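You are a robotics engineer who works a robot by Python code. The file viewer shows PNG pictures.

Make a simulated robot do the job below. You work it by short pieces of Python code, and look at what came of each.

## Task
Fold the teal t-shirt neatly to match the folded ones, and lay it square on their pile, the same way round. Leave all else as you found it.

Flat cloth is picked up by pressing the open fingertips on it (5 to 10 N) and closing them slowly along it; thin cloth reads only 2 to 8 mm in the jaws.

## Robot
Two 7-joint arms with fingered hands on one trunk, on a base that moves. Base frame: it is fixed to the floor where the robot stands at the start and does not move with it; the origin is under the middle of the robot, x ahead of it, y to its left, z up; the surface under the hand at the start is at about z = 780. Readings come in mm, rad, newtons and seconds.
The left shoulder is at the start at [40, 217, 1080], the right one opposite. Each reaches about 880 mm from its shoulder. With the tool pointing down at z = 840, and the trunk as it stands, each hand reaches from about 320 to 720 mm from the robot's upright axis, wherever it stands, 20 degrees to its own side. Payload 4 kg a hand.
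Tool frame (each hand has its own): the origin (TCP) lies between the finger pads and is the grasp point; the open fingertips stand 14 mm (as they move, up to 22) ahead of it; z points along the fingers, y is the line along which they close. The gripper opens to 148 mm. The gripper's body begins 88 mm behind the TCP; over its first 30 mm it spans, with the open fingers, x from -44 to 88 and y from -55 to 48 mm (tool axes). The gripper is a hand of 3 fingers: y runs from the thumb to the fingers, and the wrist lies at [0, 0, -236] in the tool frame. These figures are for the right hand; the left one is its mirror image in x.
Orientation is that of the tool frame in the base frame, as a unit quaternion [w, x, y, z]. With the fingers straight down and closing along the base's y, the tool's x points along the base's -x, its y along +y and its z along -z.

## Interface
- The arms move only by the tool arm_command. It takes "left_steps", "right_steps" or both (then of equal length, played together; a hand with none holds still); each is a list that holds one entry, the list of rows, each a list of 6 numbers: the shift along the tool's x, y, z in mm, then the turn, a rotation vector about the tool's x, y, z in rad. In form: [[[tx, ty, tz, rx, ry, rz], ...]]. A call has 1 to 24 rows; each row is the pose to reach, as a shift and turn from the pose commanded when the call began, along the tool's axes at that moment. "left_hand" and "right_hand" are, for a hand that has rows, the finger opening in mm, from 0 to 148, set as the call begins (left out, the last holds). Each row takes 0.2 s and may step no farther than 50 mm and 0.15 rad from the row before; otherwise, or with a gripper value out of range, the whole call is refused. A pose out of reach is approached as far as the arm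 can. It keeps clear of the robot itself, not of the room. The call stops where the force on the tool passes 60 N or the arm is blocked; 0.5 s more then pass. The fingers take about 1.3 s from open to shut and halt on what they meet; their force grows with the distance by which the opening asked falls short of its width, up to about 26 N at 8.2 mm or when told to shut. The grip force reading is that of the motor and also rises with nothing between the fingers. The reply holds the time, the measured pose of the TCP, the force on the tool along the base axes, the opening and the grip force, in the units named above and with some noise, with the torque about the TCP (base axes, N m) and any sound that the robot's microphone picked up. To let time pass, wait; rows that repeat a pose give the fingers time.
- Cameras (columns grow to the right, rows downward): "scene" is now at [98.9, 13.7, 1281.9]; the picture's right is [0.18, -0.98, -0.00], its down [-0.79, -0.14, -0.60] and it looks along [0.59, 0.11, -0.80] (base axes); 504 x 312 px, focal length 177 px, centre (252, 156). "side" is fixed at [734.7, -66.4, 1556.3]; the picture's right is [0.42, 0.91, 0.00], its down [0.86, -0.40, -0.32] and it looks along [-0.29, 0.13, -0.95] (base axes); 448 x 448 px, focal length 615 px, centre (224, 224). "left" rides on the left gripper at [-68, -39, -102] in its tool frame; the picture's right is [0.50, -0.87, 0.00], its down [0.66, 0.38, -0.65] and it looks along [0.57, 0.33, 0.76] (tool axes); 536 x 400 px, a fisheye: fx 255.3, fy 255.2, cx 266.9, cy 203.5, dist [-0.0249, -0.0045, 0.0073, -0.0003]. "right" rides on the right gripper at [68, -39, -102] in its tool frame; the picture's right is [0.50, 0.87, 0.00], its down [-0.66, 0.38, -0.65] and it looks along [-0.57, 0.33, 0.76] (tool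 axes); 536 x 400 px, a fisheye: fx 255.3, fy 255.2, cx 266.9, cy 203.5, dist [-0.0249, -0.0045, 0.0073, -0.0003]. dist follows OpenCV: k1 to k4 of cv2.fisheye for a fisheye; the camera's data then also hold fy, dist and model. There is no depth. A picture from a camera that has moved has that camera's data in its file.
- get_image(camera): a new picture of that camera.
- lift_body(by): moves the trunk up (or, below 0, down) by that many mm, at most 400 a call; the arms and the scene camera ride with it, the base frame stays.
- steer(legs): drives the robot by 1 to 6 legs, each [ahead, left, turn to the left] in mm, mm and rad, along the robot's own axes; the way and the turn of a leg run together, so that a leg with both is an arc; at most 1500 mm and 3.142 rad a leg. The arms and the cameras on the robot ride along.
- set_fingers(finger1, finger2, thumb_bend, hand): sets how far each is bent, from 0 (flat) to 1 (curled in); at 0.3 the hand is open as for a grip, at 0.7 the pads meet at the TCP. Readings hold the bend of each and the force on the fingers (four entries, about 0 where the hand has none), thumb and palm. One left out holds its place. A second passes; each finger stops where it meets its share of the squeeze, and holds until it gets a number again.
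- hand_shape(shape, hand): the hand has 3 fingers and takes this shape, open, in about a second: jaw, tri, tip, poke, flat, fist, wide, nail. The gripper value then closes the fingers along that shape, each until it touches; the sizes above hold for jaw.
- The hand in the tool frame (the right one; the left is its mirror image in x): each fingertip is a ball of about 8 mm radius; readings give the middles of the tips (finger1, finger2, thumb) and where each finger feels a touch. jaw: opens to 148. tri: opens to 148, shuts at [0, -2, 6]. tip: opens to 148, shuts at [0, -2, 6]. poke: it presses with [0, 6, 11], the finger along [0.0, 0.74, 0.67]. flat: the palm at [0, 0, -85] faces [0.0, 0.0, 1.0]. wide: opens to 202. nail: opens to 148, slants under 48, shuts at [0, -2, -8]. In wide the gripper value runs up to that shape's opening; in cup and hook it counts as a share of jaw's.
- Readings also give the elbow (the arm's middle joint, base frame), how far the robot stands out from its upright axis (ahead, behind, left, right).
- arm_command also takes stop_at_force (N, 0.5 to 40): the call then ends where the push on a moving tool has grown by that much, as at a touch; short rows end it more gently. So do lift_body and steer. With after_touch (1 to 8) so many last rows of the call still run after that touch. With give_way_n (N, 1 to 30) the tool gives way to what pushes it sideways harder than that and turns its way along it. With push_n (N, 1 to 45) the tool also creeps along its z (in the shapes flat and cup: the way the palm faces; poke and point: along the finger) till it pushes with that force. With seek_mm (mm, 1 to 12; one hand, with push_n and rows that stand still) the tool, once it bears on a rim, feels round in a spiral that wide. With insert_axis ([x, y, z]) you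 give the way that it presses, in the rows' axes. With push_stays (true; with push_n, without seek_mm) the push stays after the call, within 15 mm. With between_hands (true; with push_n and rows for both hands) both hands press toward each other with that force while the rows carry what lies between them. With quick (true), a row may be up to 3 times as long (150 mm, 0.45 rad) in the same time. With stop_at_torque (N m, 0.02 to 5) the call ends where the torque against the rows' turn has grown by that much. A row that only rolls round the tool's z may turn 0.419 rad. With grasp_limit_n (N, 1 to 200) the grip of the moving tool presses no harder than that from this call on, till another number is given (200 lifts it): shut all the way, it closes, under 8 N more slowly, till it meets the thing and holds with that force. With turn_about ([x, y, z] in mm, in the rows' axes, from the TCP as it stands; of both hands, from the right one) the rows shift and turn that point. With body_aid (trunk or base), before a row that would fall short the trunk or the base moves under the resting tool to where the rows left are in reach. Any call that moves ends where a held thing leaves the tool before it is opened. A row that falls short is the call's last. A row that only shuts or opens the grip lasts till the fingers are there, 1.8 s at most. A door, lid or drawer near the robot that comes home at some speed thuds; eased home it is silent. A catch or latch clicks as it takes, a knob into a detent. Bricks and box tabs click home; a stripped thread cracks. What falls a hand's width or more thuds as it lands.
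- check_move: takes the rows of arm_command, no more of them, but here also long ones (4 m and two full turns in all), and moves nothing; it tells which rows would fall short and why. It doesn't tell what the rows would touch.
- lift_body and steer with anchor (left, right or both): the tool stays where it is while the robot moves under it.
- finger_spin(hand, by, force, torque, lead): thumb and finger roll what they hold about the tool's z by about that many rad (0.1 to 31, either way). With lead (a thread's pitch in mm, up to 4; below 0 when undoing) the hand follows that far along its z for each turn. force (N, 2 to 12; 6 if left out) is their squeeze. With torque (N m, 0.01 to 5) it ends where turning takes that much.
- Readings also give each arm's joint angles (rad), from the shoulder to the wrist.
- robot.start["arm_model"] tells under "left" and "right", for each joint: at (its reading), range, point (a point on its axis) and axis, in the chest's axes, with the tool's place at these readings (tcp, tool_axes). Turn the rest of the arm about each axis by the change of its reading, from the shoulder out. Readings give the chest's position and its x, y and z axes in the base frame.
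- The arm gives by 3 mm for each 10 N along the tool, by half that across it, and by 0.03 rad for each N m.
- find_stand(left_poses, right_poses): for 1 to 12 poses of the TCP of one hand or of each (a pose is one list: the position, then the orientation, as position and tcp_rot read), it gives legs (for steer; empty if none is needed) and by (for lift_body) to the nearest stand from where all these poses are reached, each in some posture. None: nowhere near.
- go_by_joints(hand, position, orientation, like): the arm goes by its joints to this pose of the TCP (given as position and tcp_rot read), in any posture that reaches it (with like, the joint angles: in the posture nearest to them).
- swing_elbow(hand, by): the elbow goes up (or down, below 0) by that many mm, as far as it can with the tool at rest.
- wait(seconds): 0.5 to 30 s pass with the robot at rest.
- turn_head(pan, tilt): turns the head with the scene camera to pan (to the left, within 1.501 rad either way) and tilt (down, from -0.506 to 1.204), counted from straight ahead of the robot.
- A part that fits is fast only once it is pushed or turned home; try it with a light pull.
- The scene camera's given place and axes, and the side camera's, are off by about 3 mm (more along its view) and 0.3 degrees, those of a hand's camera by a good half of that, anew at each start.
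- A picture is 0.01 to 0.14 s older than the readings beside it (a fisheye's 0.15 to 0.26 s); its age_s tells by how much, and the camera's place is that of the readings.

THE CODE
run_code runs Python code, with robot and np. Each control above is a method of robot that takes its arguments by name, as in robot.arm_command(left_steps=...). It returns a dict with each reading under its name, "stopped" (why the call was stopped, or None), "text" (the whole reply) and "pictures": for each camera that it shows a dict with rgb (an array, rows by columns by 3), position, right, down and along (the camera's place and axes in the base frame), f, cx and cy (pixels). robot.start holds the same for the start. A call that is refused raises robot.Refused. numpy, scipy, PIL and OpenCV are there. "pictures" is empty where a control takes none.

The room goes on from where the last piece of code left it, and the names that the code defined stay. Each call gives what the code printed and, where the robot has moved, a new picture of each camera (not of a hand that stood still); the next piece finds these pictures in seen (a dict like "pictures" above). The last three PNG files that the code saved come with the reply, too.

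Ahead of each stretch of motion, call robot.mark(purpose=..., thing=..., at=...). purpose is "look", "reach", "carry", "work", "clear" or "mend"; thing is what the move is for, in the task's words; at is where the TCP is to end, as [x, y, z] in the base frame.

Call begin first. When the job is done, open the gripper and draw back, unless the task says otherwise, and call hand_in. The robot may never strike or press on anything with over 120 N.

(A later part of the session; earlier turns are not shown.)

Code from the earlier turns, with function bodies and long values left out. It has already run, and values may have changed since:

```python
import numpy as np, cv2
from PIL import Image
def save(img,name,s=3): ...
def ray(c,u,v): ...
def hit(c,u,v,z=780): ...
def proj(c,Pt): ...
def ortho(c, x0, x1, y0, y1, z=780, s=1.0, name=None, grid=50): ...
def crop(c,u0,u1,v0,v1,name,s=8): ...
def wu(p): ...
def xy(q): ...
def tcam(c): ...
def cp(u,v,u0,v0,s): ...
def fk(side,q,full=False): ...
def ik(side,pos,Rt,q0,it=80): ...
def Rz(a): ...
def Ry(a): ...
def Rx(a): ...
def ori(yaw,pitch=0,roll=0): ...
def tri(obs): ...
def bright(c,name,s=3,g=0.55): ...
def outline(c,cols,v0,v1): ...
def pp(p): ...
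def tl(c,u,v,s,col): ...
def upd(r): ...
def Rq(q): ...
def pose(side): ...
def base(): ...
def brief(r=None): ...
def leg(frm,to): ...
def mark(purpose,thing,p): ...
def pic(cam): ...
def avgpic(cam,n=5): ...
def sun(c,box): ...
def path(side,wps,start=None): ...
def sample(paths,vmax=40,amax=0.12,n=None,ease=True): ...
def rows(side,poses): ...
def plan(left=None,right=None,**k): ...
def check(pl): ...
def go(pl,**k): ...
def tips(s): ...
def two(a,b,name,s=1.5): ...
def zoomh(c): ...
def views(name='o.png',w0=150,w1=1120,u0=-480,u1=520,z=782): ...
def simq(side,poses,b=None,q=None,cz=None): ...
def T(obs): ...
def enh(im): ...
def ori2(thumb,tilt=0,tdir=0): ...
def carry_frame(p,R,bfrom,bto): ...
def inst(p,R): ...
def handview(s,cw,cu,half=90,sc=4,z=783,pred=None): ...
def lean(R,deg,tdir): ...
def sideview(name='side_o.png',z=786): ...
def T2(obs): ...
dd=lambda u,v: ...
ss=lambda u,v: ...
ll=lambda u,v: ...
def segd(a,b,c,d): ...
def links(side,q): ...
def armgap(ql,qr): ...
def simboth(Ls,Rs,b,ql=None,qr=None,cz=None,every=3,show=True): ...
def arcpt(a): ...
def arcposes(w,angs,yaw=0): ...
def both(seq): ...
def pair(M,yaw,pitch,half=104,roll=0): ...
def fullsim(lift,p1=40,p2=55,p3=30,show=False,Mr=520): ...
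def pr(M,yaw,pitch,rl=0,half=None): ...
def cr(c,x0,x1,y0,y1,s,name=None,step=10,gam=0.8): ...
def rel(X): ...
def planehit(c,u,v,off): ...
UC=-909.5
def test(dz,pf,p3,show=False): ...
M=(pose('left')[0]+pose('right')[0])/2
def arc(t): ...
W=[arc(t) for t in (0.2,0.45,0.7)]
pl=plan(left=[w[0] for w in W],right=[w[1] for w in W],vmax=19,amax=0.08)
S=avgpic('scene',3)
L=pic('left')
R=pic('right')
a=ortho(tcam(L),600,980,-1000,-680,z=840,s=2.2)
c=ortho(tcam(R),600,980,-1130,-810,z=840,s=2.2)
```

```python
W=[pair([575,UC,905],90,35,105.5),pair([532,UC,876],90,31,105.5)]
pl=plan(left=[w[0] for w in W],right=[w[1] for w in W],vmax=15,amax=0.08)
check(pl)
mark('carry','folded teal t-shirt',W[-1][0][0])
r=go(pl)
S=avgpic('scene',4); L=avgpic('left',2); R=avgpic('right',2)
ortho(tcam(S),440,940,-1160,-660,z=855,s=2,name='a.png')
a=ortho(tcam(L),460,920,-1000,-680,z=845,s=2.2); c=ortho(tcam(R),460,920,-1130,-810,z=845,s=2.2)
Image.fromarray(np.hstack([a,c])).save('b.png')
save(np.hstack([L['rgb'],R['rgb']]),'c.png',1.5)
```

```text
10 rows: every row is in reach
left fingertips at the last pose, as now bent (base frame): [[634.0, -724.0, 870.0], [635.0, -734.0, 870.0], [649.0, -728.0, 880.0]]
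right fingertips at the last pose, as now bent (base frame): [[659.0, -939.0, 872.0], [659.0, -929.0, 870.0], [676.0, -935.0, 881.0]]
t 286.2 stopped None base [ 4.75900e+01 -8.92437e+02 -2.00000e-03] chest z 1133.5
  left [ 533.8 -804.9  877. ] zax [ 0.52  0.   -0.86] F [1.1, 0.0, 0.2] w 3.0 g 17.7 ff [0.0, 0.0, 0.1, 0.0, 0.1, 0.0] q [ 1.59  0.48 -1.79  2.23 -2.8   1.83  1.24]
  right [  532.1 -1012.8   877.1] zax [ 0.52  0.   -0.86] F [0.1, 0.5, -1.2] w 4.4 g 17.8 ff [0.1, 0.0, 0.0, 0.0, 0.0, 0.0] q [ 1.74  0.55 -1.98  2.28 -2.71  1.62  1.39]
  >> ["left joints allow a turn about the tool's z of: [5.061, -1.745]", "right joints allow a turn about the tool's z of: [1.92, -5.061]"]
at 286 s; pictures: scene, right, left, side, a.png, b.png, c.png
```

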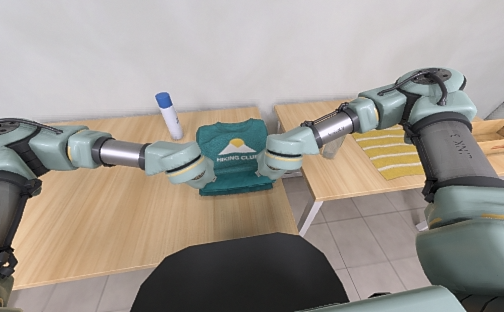

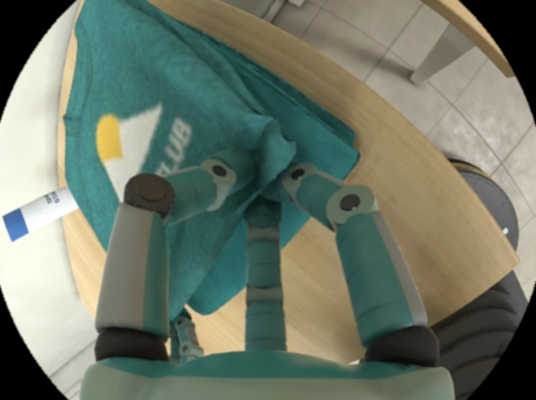

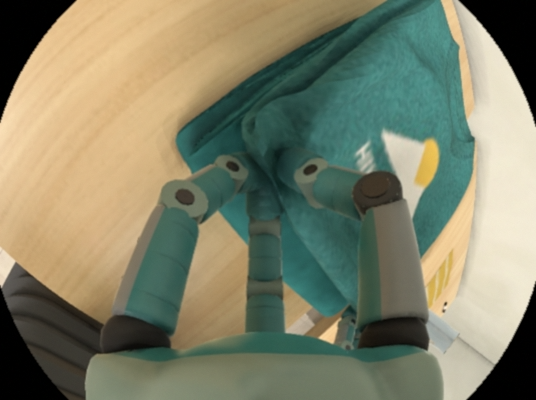

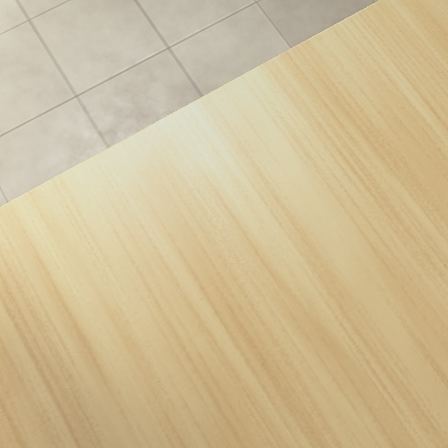

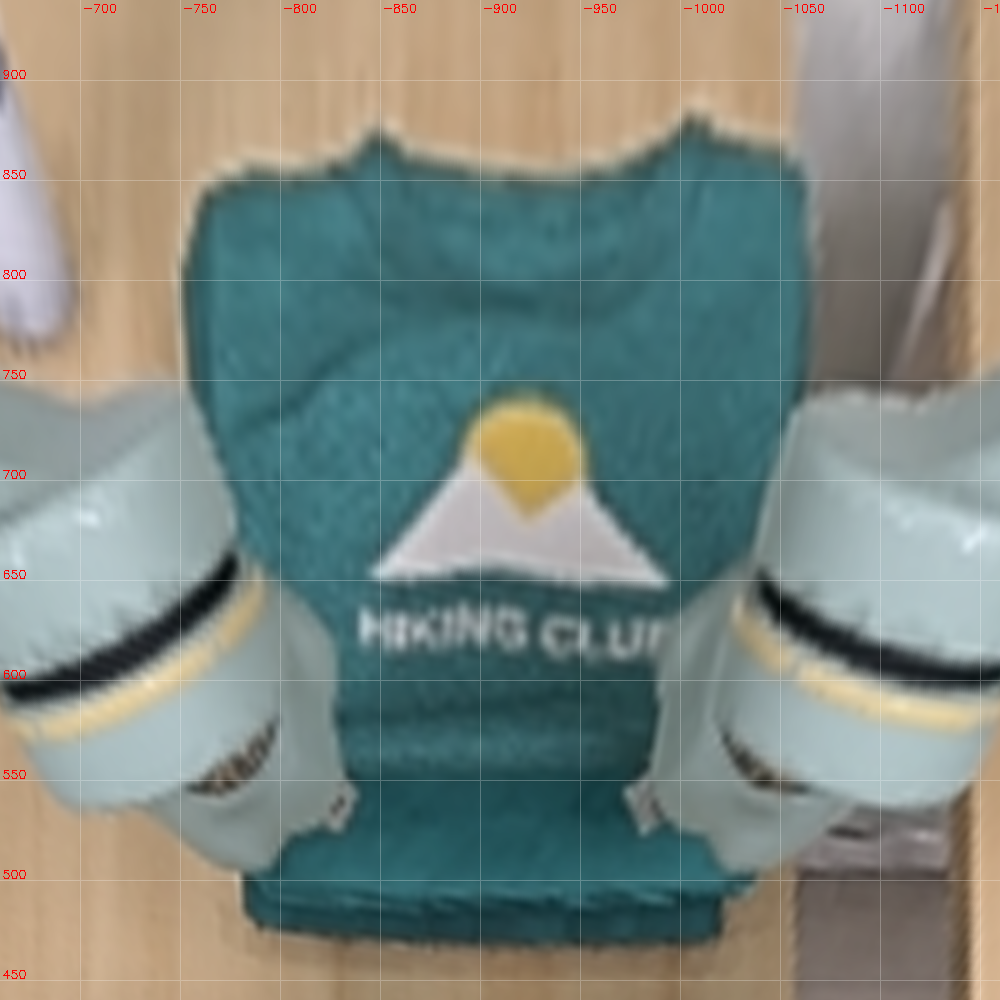

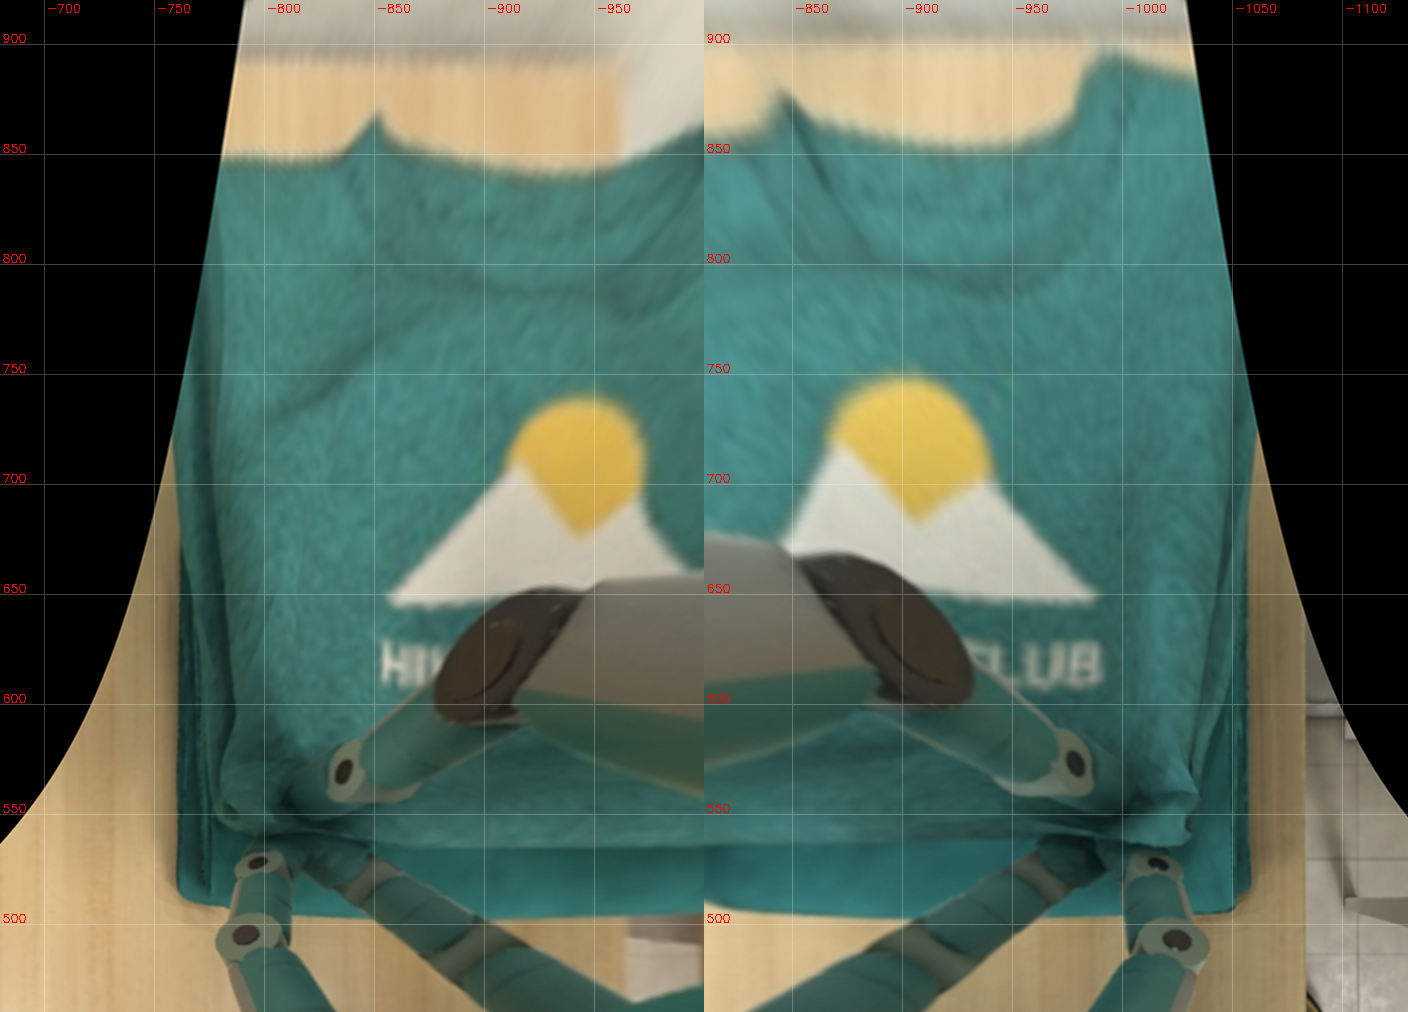

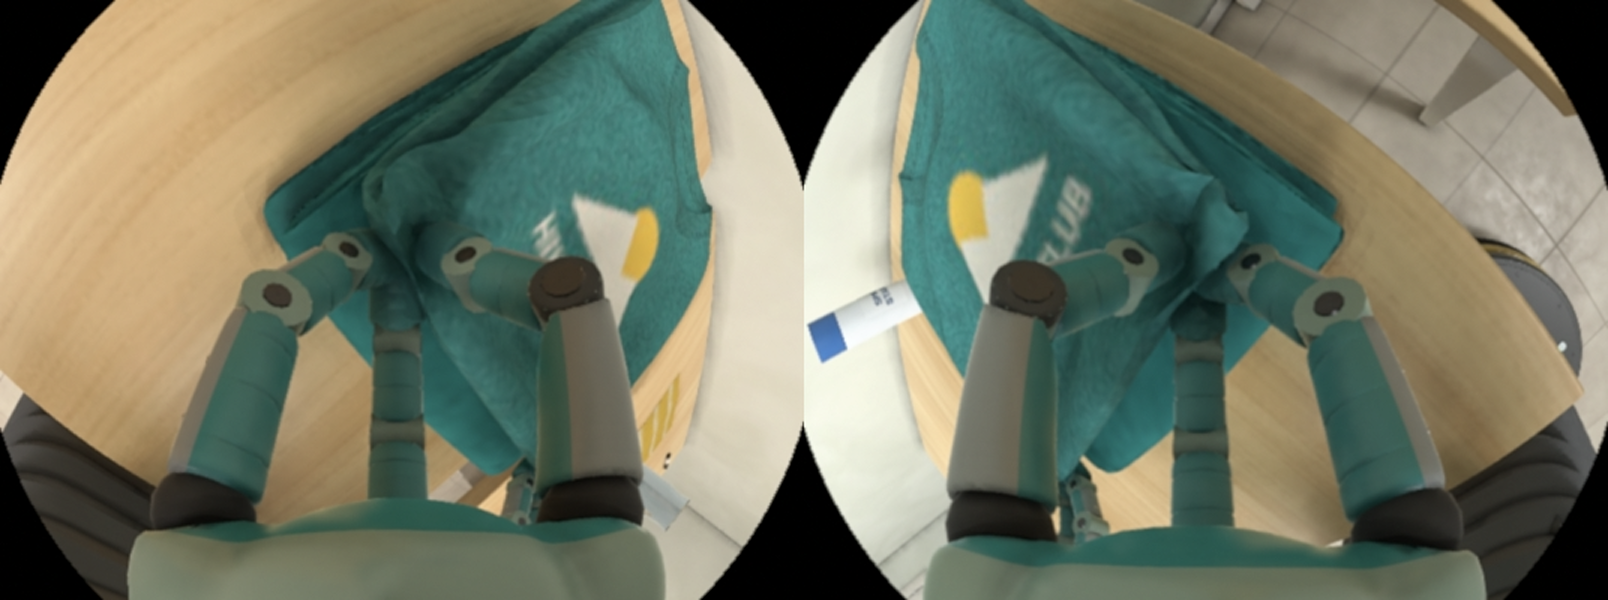

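```python
Rf=ori(90,30,0)
pl=plan(left=[([514,UC+106,861],Rf)],right=[([510.5,UC-106,861],Rf)],n=5)
mark('carry','folded teal t-shirt',[514,UC+106,861])
r=go(pl)
S=avgpic('scene',4); L=avgpic('left',2); R=avgpic('right',2)
ortho(tcam(S),440,940,-1160,-660,z=857,s=2,name='a.png')
a=ortho(tcam(L),460,920,-1000,-680,z=850,s=2.2); c=ortho(tcam(R),460,920,-1130,-810,z=850,s=2.2)
Image.fromarray(np.hstack([a,c])).save('b.png')
save(np.hstack([L['rgb'],R['rgb']]),'c.png',1.5)
print(tips('left').round(0),tips('right').round(0))
```

```text
t 287.9 stopped None base [ 4.75900e+01 -8.92437e+02 -2.00000e-03] chest z 1132.8
  left [ 513.9 -803.2  861.6] zax [ 0.5  -0.   -0.87] F [1.3, -1.7, 2.1] w 3.0 g 18.3 ff [0.0, 0.0, 0.0, 0.0, 0.0, 0.0] q [ 1.6   0.47 -1.86  2.28 -2.81  1.81  1.34]
  right [  510.4 -1017.4   861. ] zax [ 0.5   0.   -0.86] F [1.9, 1.0, 1.5] w 4.4 g 17.7 ff [0.0, 0.1, 0.0, 0.0, 0.0, 0.0] q [ 1.72  0.55 -2.03  2.34 -2.76  1.64  1.45]
  >> ["left joints allow a turn about the tool's z of: [5.061, -1.745]", "right joints allow a turn about the tool's z of: [1.745, -5.061]"]
[[ 516. -797.  855.]
 [ 515. -808.  854.]
 [ 530. -803.  864.]] [[  511. -1019.   856.]
 [  512. -1009.   854.]
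 [  526. -1017.   863.]]
at 288 s; pictures: scene, right, left, side, a.png, b.png, c.png
```

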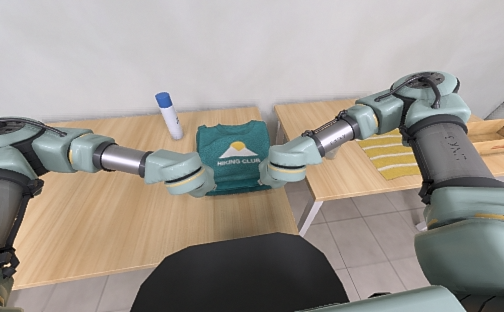

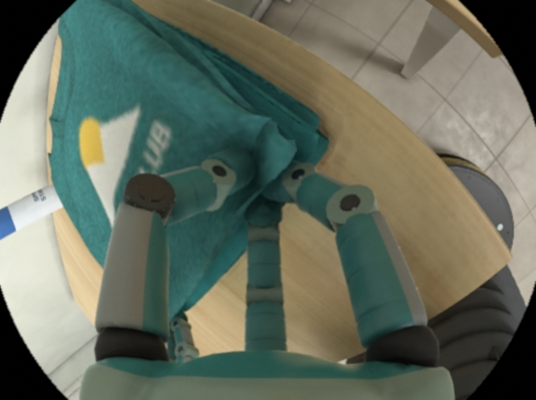

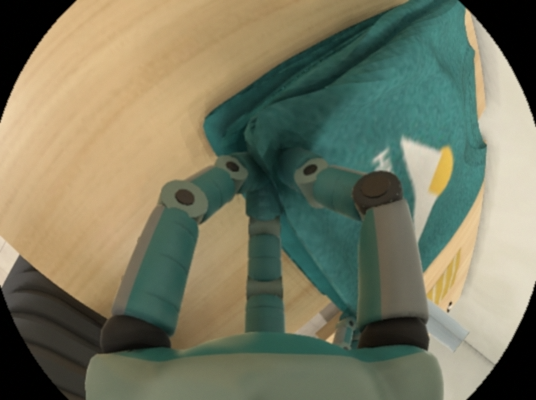

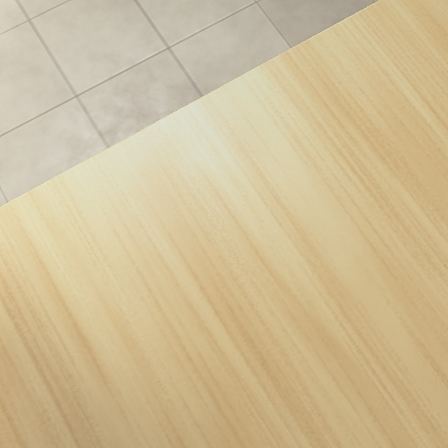

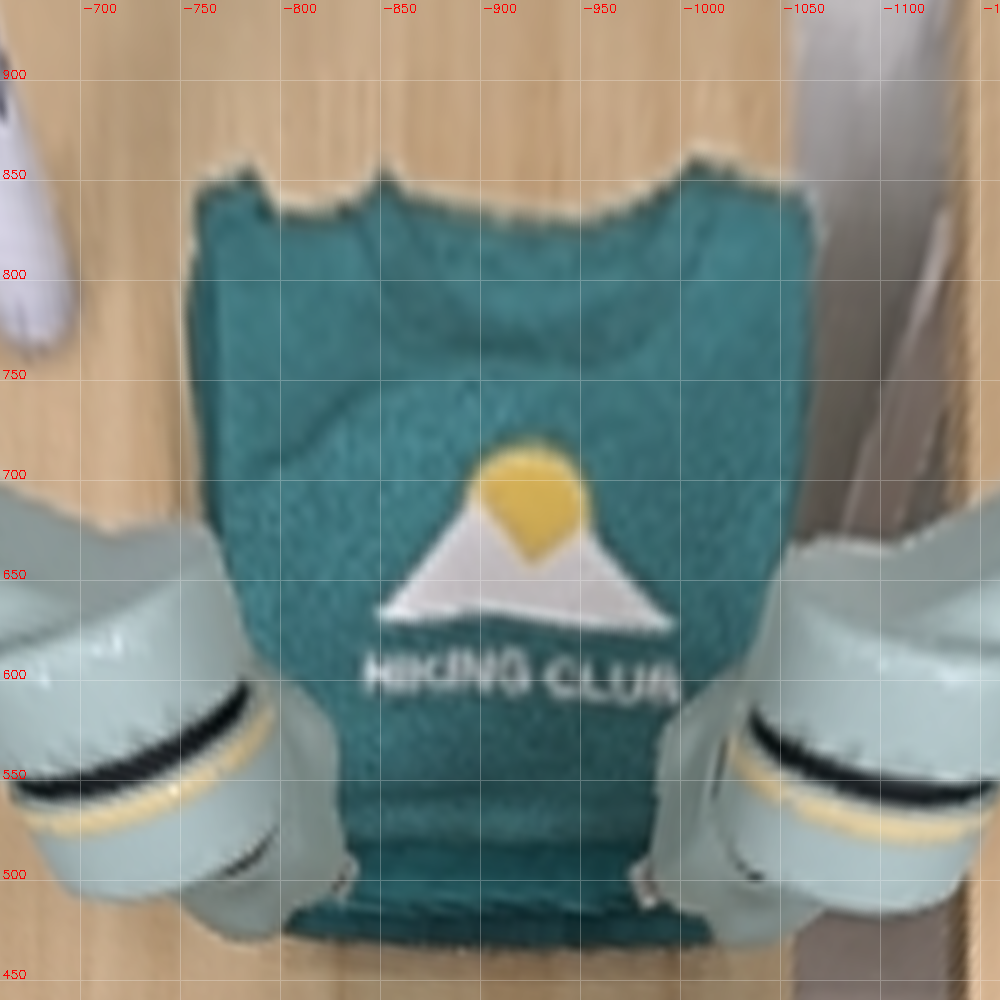

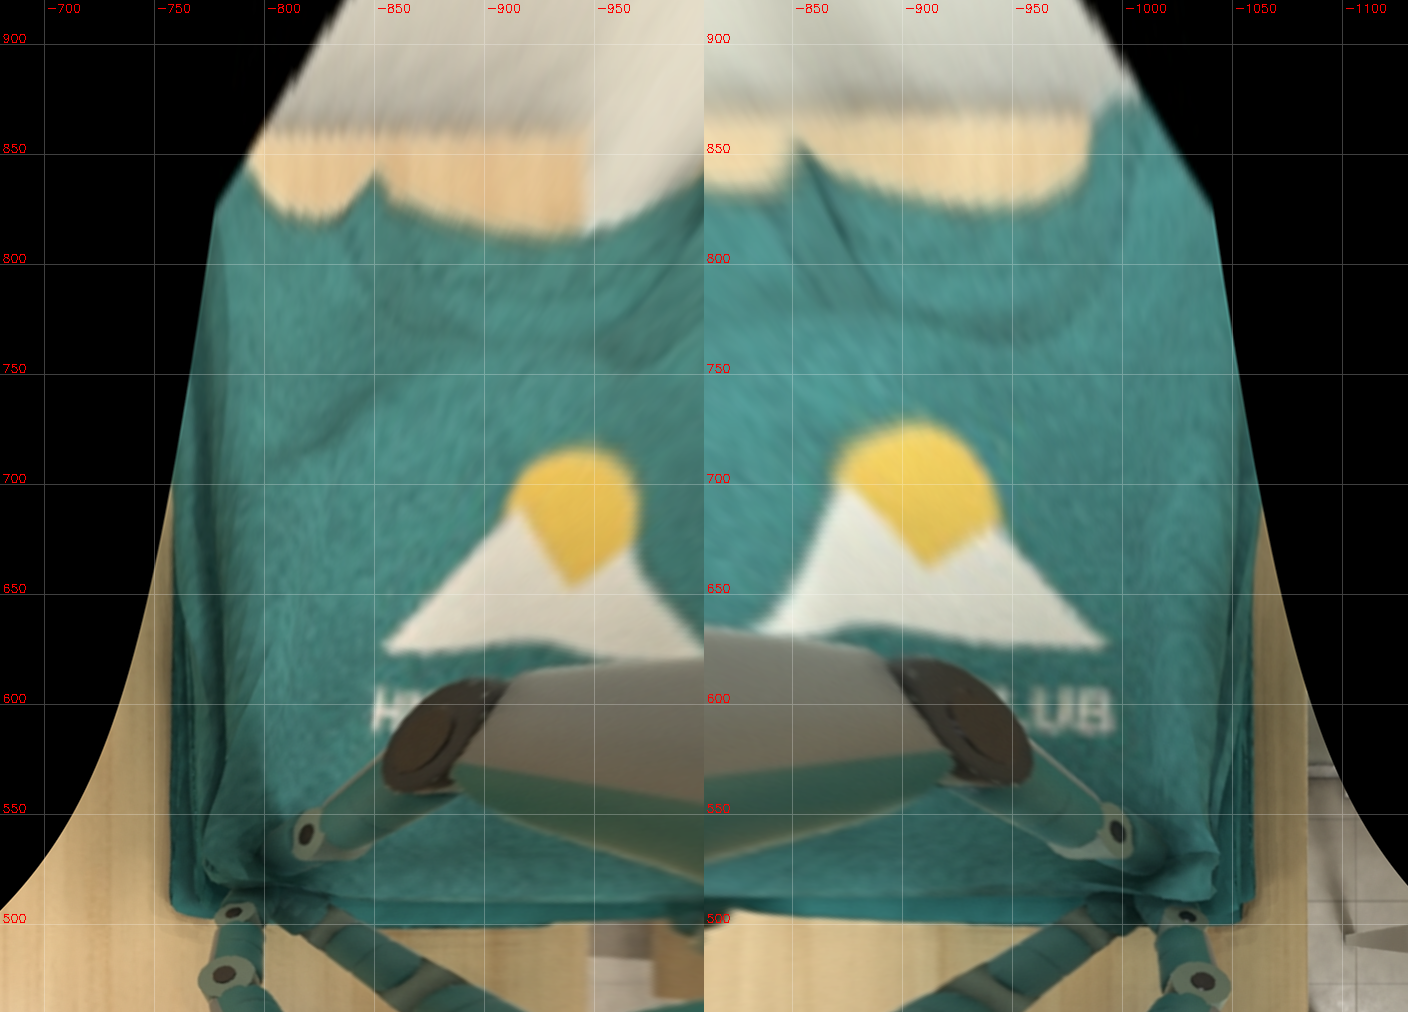

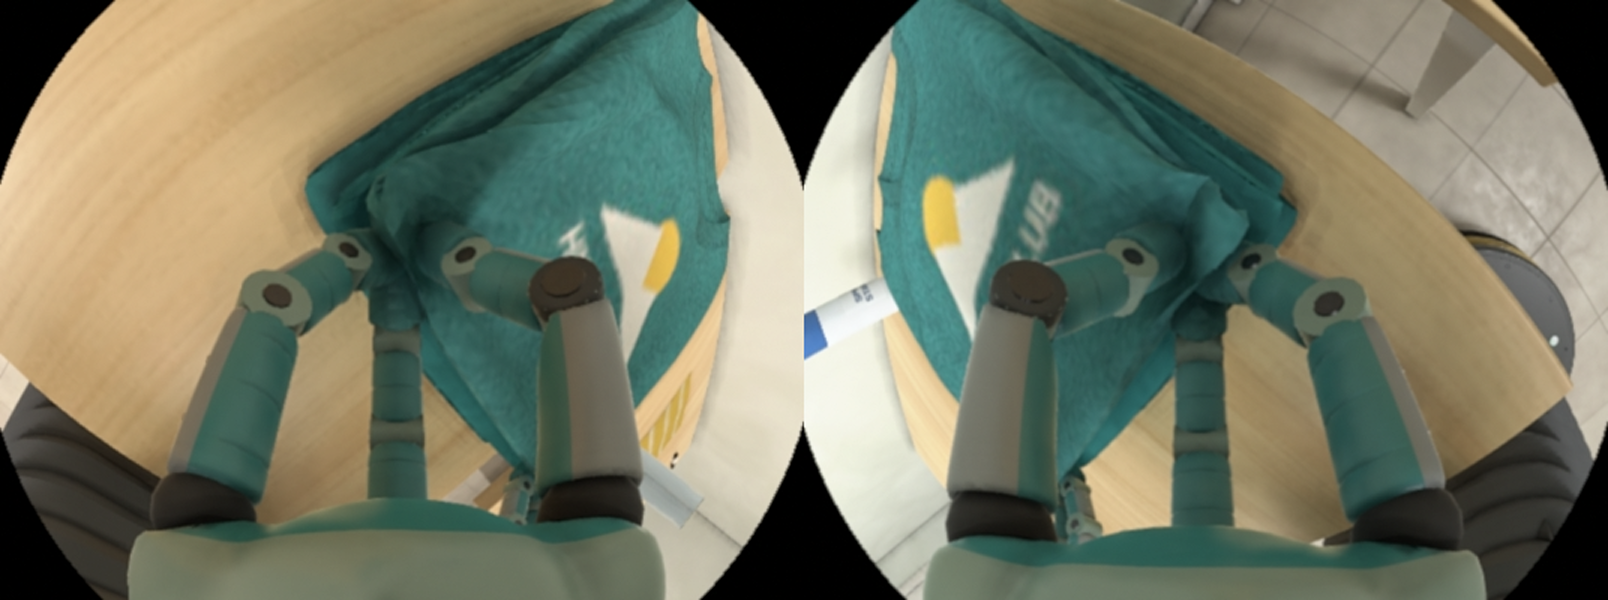

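```python
pl=plan(left=[([512,UC+106,868],Rf)],right=[([508.5,UC-106,868],Rf)],n=4,ease=False)
mark('clear','folded teal t-shirt',[512,UC+106,868])
r=go(pl,left_hand=36,right_hand=36)
L=avgpic('left',2); R=avgpic('right',2)
save(np.hstack([L['rgb'],R['rgb']]),'c.png',1.5)
print(tips('left').round(0),tips('right').round(0))
```

```text
t 289.4 stopped None base [ 4.75900e+01 -8.92437e+02 -2.00000e-03] chest z 1132.8
  left [ 511.9 -802.8  867.6] zax [ 0.5  -0.   -0.87] F [-0.7, 0.4, 0.8] w 35.6 g 0.1 ff [0.0, 0.0, 0.1, 0.0, 0.1, 0.0] q [ 1.61  0.47 -1.85  2.29 -2.8   1.82  1.34]
  right [  508.1 -1015.3   868.4] zax [ 0.49  0.   -0.87] F [-1.1, 0.1, 0.4] w 37.1 g 0.0 ff [0.0, 0.0, 0.0, 0.0, 0.1, 0.0] q [ 1.74  0.55 -2.01  2.34 -2.72  1.64  1.44]
  >> ["left joints allow a turn about the tool's z of: [5.061, -1.745]", "right joints allow a turn about the tool's z of: [1.745, -5.061]"]
[[ 504. -782.  857.]
 [ 504. -823.  858.]
 [ 536. -803.  875.]] [[  500. -1037.   857.]
 [  500.  -993.   857.]
 [  534. -1015.   876.]]
at 289 s; pictures: scene, right, left, side, c.png
```

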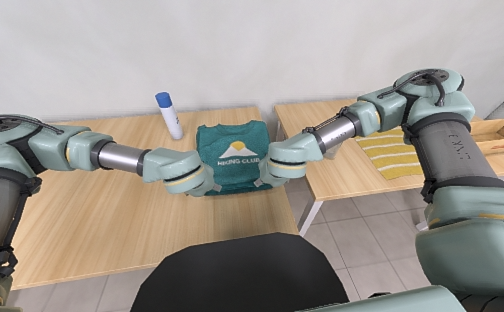

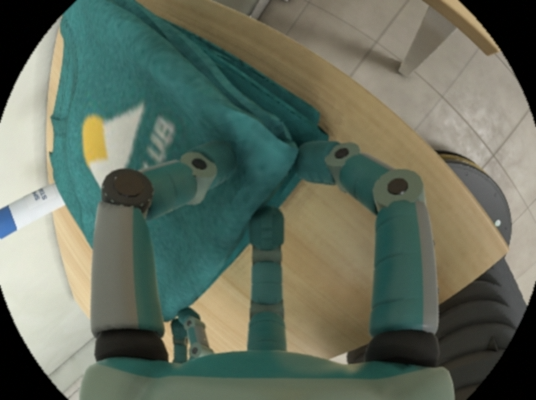

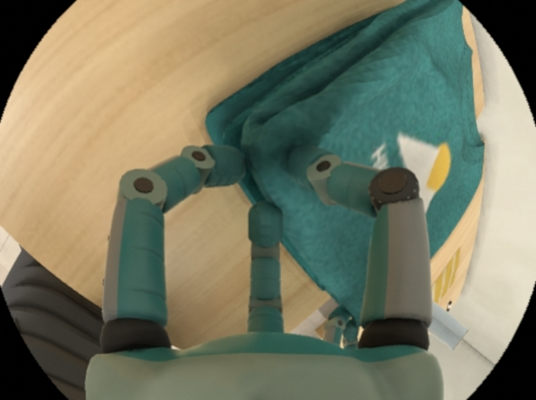

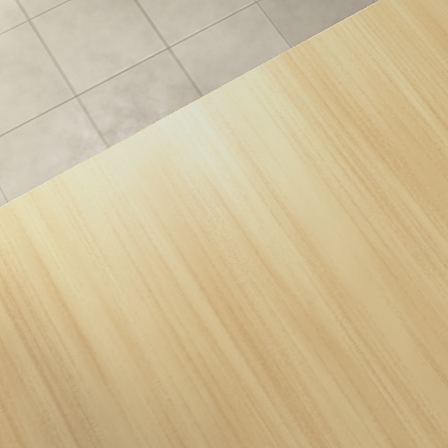

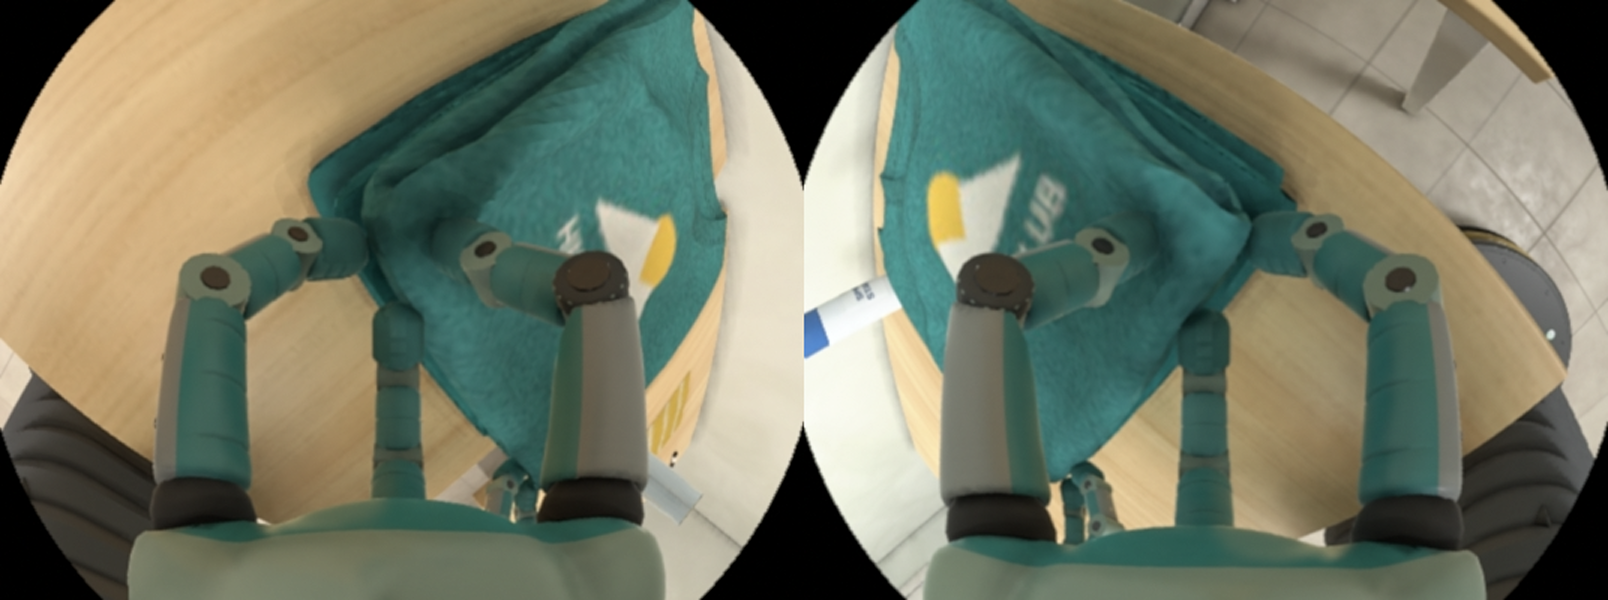

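```python
R20=ori(90,22,0)
pl=plan(left=[([499,UC+106,880],Rf),([492,UC+120,925],ori(90,27)),([520,UC+200,1010],R20)],
        right=[([496,UC-106,880],Rf),([490,UC-120,925],ori(90,27)),([520,UC-200,1010],R20)],vmax=22)
check(pl)
mark('clear','folded teal t-shirt',[520,UC+200,1010])
r=go(pl)
S=avgpic('scene',6); L=avgpic('left',3); R=avgpic('right',3)
ortho(tcam(S),440,940,-1160,-660,z=857,s=2,name='a.png')
a=ortho(tcam(L),460,920,-1090,-710,z=855,s=2); c=ortho(tcam(R),460,920,-1090,-710,z=855,s=2)
Image.fromarray(np.hstack([a,c])).save('b.png')
save(np.hstack([L['rgb'],R['rgb']]),'c.png',1.5)
```

```text
11 rows: every row is in reach
left fingertips at the last pose, as now bent (base frame): [[595.0, -619.0, 1001.0], [601.0, -661.0, 1001.0], [632.0, -636.0, 1014.0]]
right fingertips at the last pose, as now bent (base frame): [[652.0, -1055.0, 1000.0], [646.0, -1012.0, 1000.0], [685.0, -1029.0, 1014.0]]
t 292.1 stopped None base [ 4.75900e+01 -8.92437e+02 -2.00000e-03] chest z 1132.2
  left [ 519.9 -710.5 1010.3] zax [ 0.38  0.01 -0.93] F [0.3, 1.0, -1.2] w 35.9 g 0.0 ff [0.1, 0.0, 0.0, 0.0, 0.0, 0.0] q [ 1.9   0.78 -1.63  2.21 -2.24  1.84  0.85]
  right [  521.2 -1110.   1011. ] zax [ 0.38 -0.   -0.93] F [0.5, 0.4, 0.2] w 37.1 g 0.0 ff [0.0, 0.0, 0.0, 0.0, 0.0, 0.0] q [ 2.08  0.86 -1.86  2.21 -2.12  1.64  0.85]
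  >> ["left joints allow a turn about the tool's z of: [4.014, -2.618]", "right joints allow a turn about the tool's z of: [2.793, -4.014]"]
at 292 s; pictures: scene, right, left, side, a.png, b.png, c.png
```

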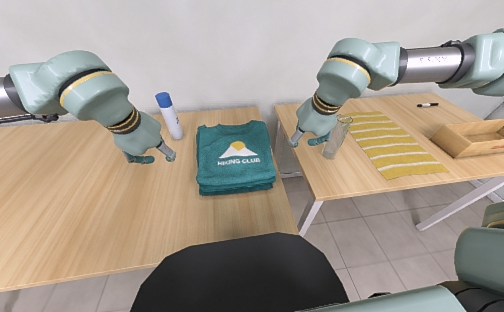

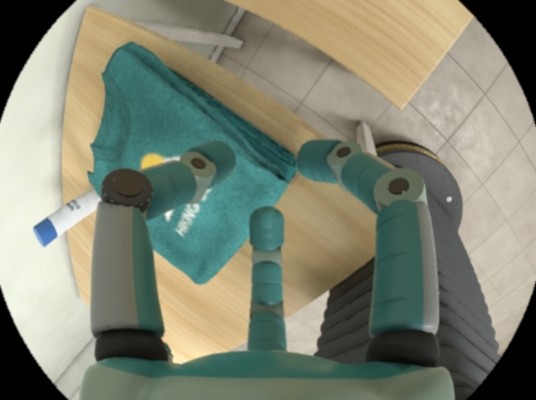

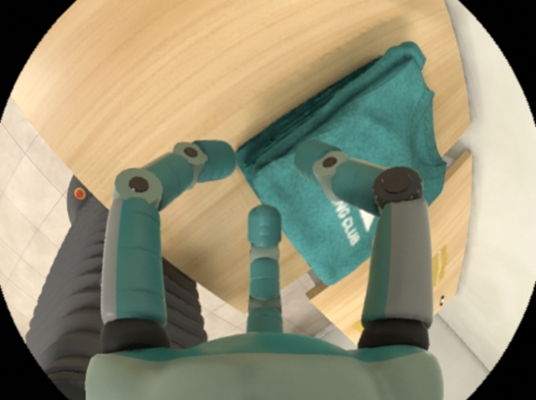

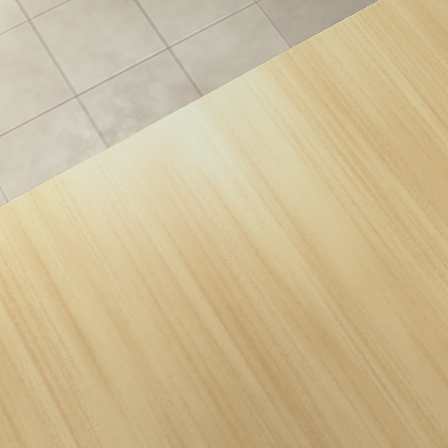

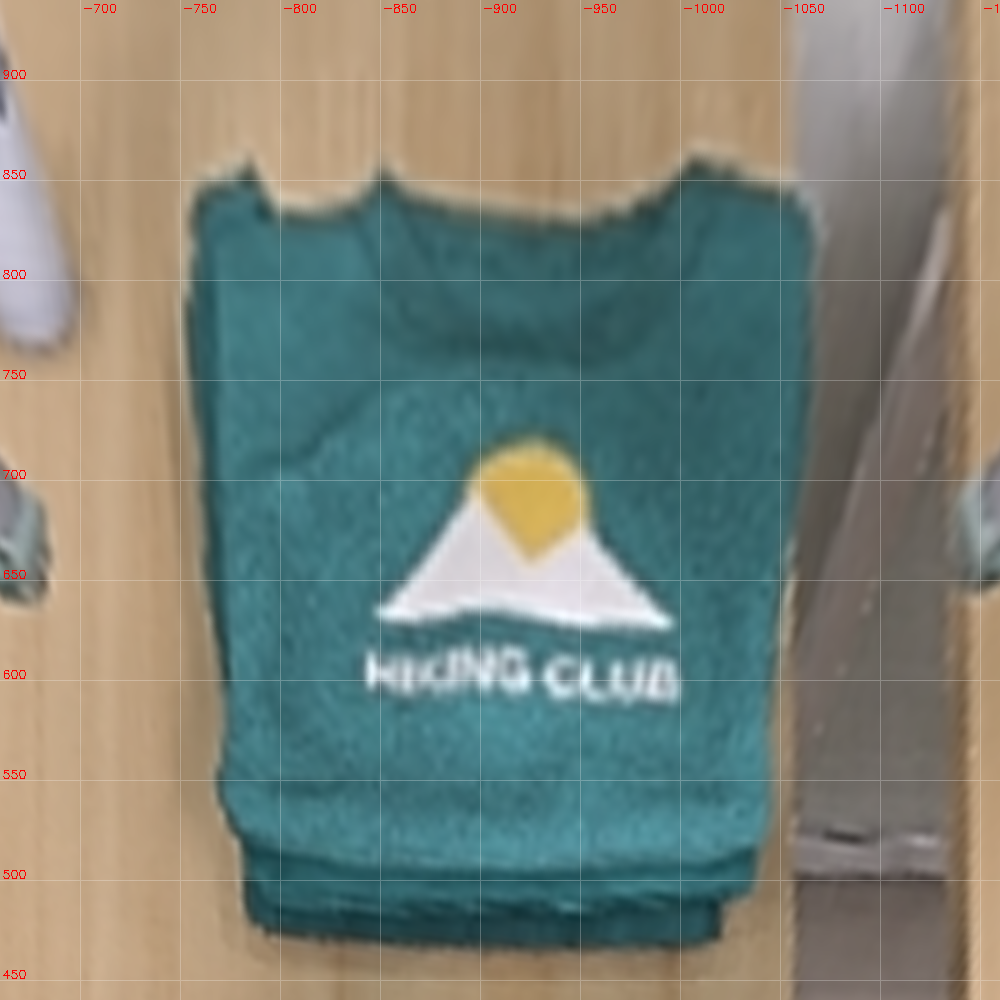

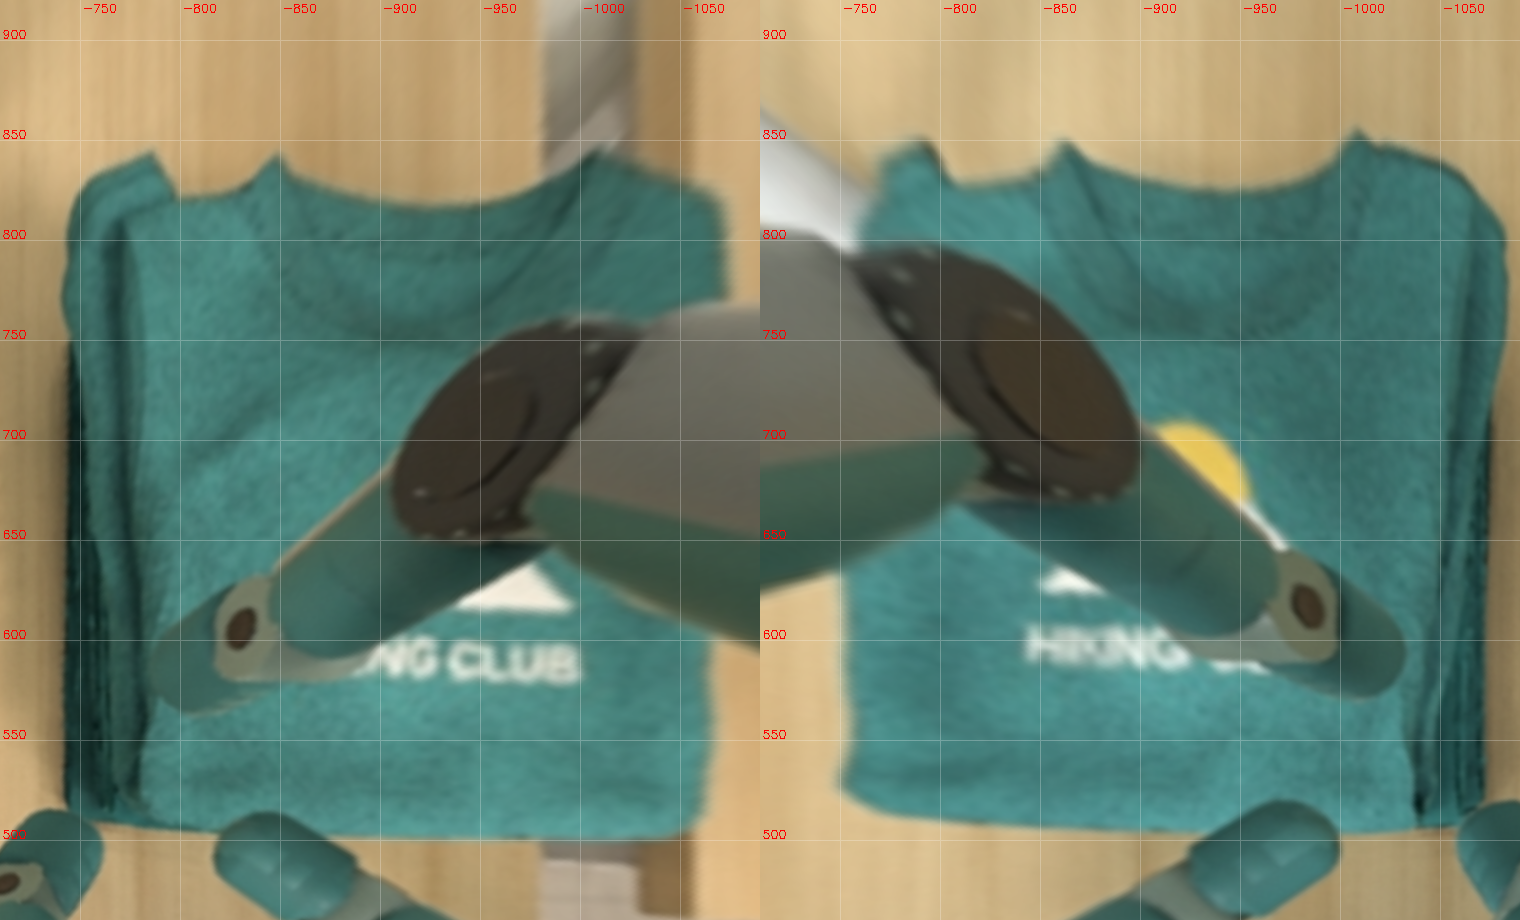

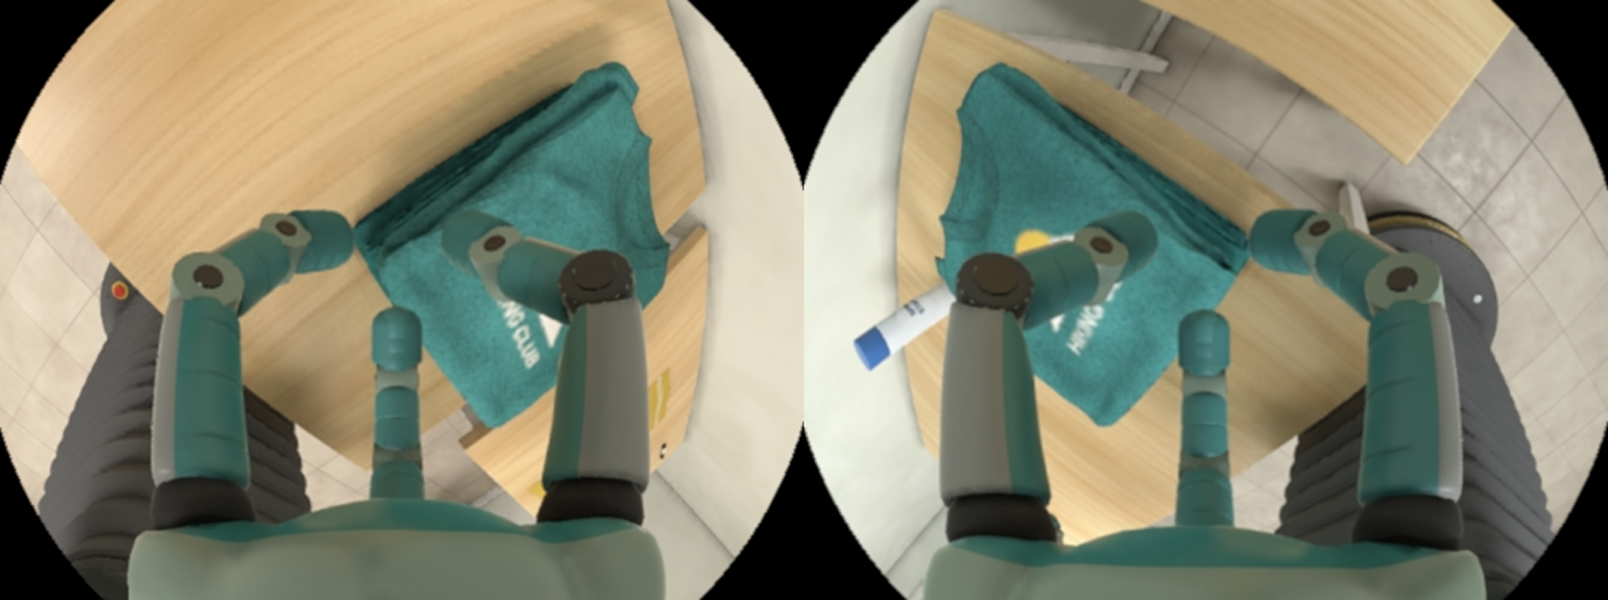

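```python
F1=dict(S=S,L=L,R=R)
def persp(c,target,fov=50,size=800):
    c2=tcam(c); p=np.array(c2['position']); a=np.array(target)-p; a/=np.linalg.norm(a)
    rr=np.cross(a,[0,0,1.]); rr/=np.linalg.norm(rr); d=np.cross(a,rr)
    f=size/2/np.tan(np.radians(fov/2)); xs=(np.arange(size)-size/2)/f
    X,Y=np.meshgrid(xs,xs[int(size*0.15):int(size*0.85)])
    Pt=p+300*(a+X[...,None]*rr+Y[...,None]*d)
    uv=np.nan_to_num(proj(c2,Pt),nan=-10).astype(np.float32)
    im=cv2.remap(np.asarray(c['rgb'],np.uint8),uv[...,0],uv[...,1],cv2.INTER_CUBIC)
    return (255*(im/255.)**0.7).astype(np.uint8)
Image.fromarray(np.hstack([persp(L,[660,-830,840],62),persp(R,[660,-990,840],62)])).save('a.png')
cr(S,185,290,110,205,9,'b.png')
Image.fromarray(np.hstack([cr(L,230,460,30,300,3.4,None,20),cr(R,70,310,30,300,3.4,None,20)])).save('c.png')
```

```text
at 292 s; pictures: a.png, b.png, c.png
```

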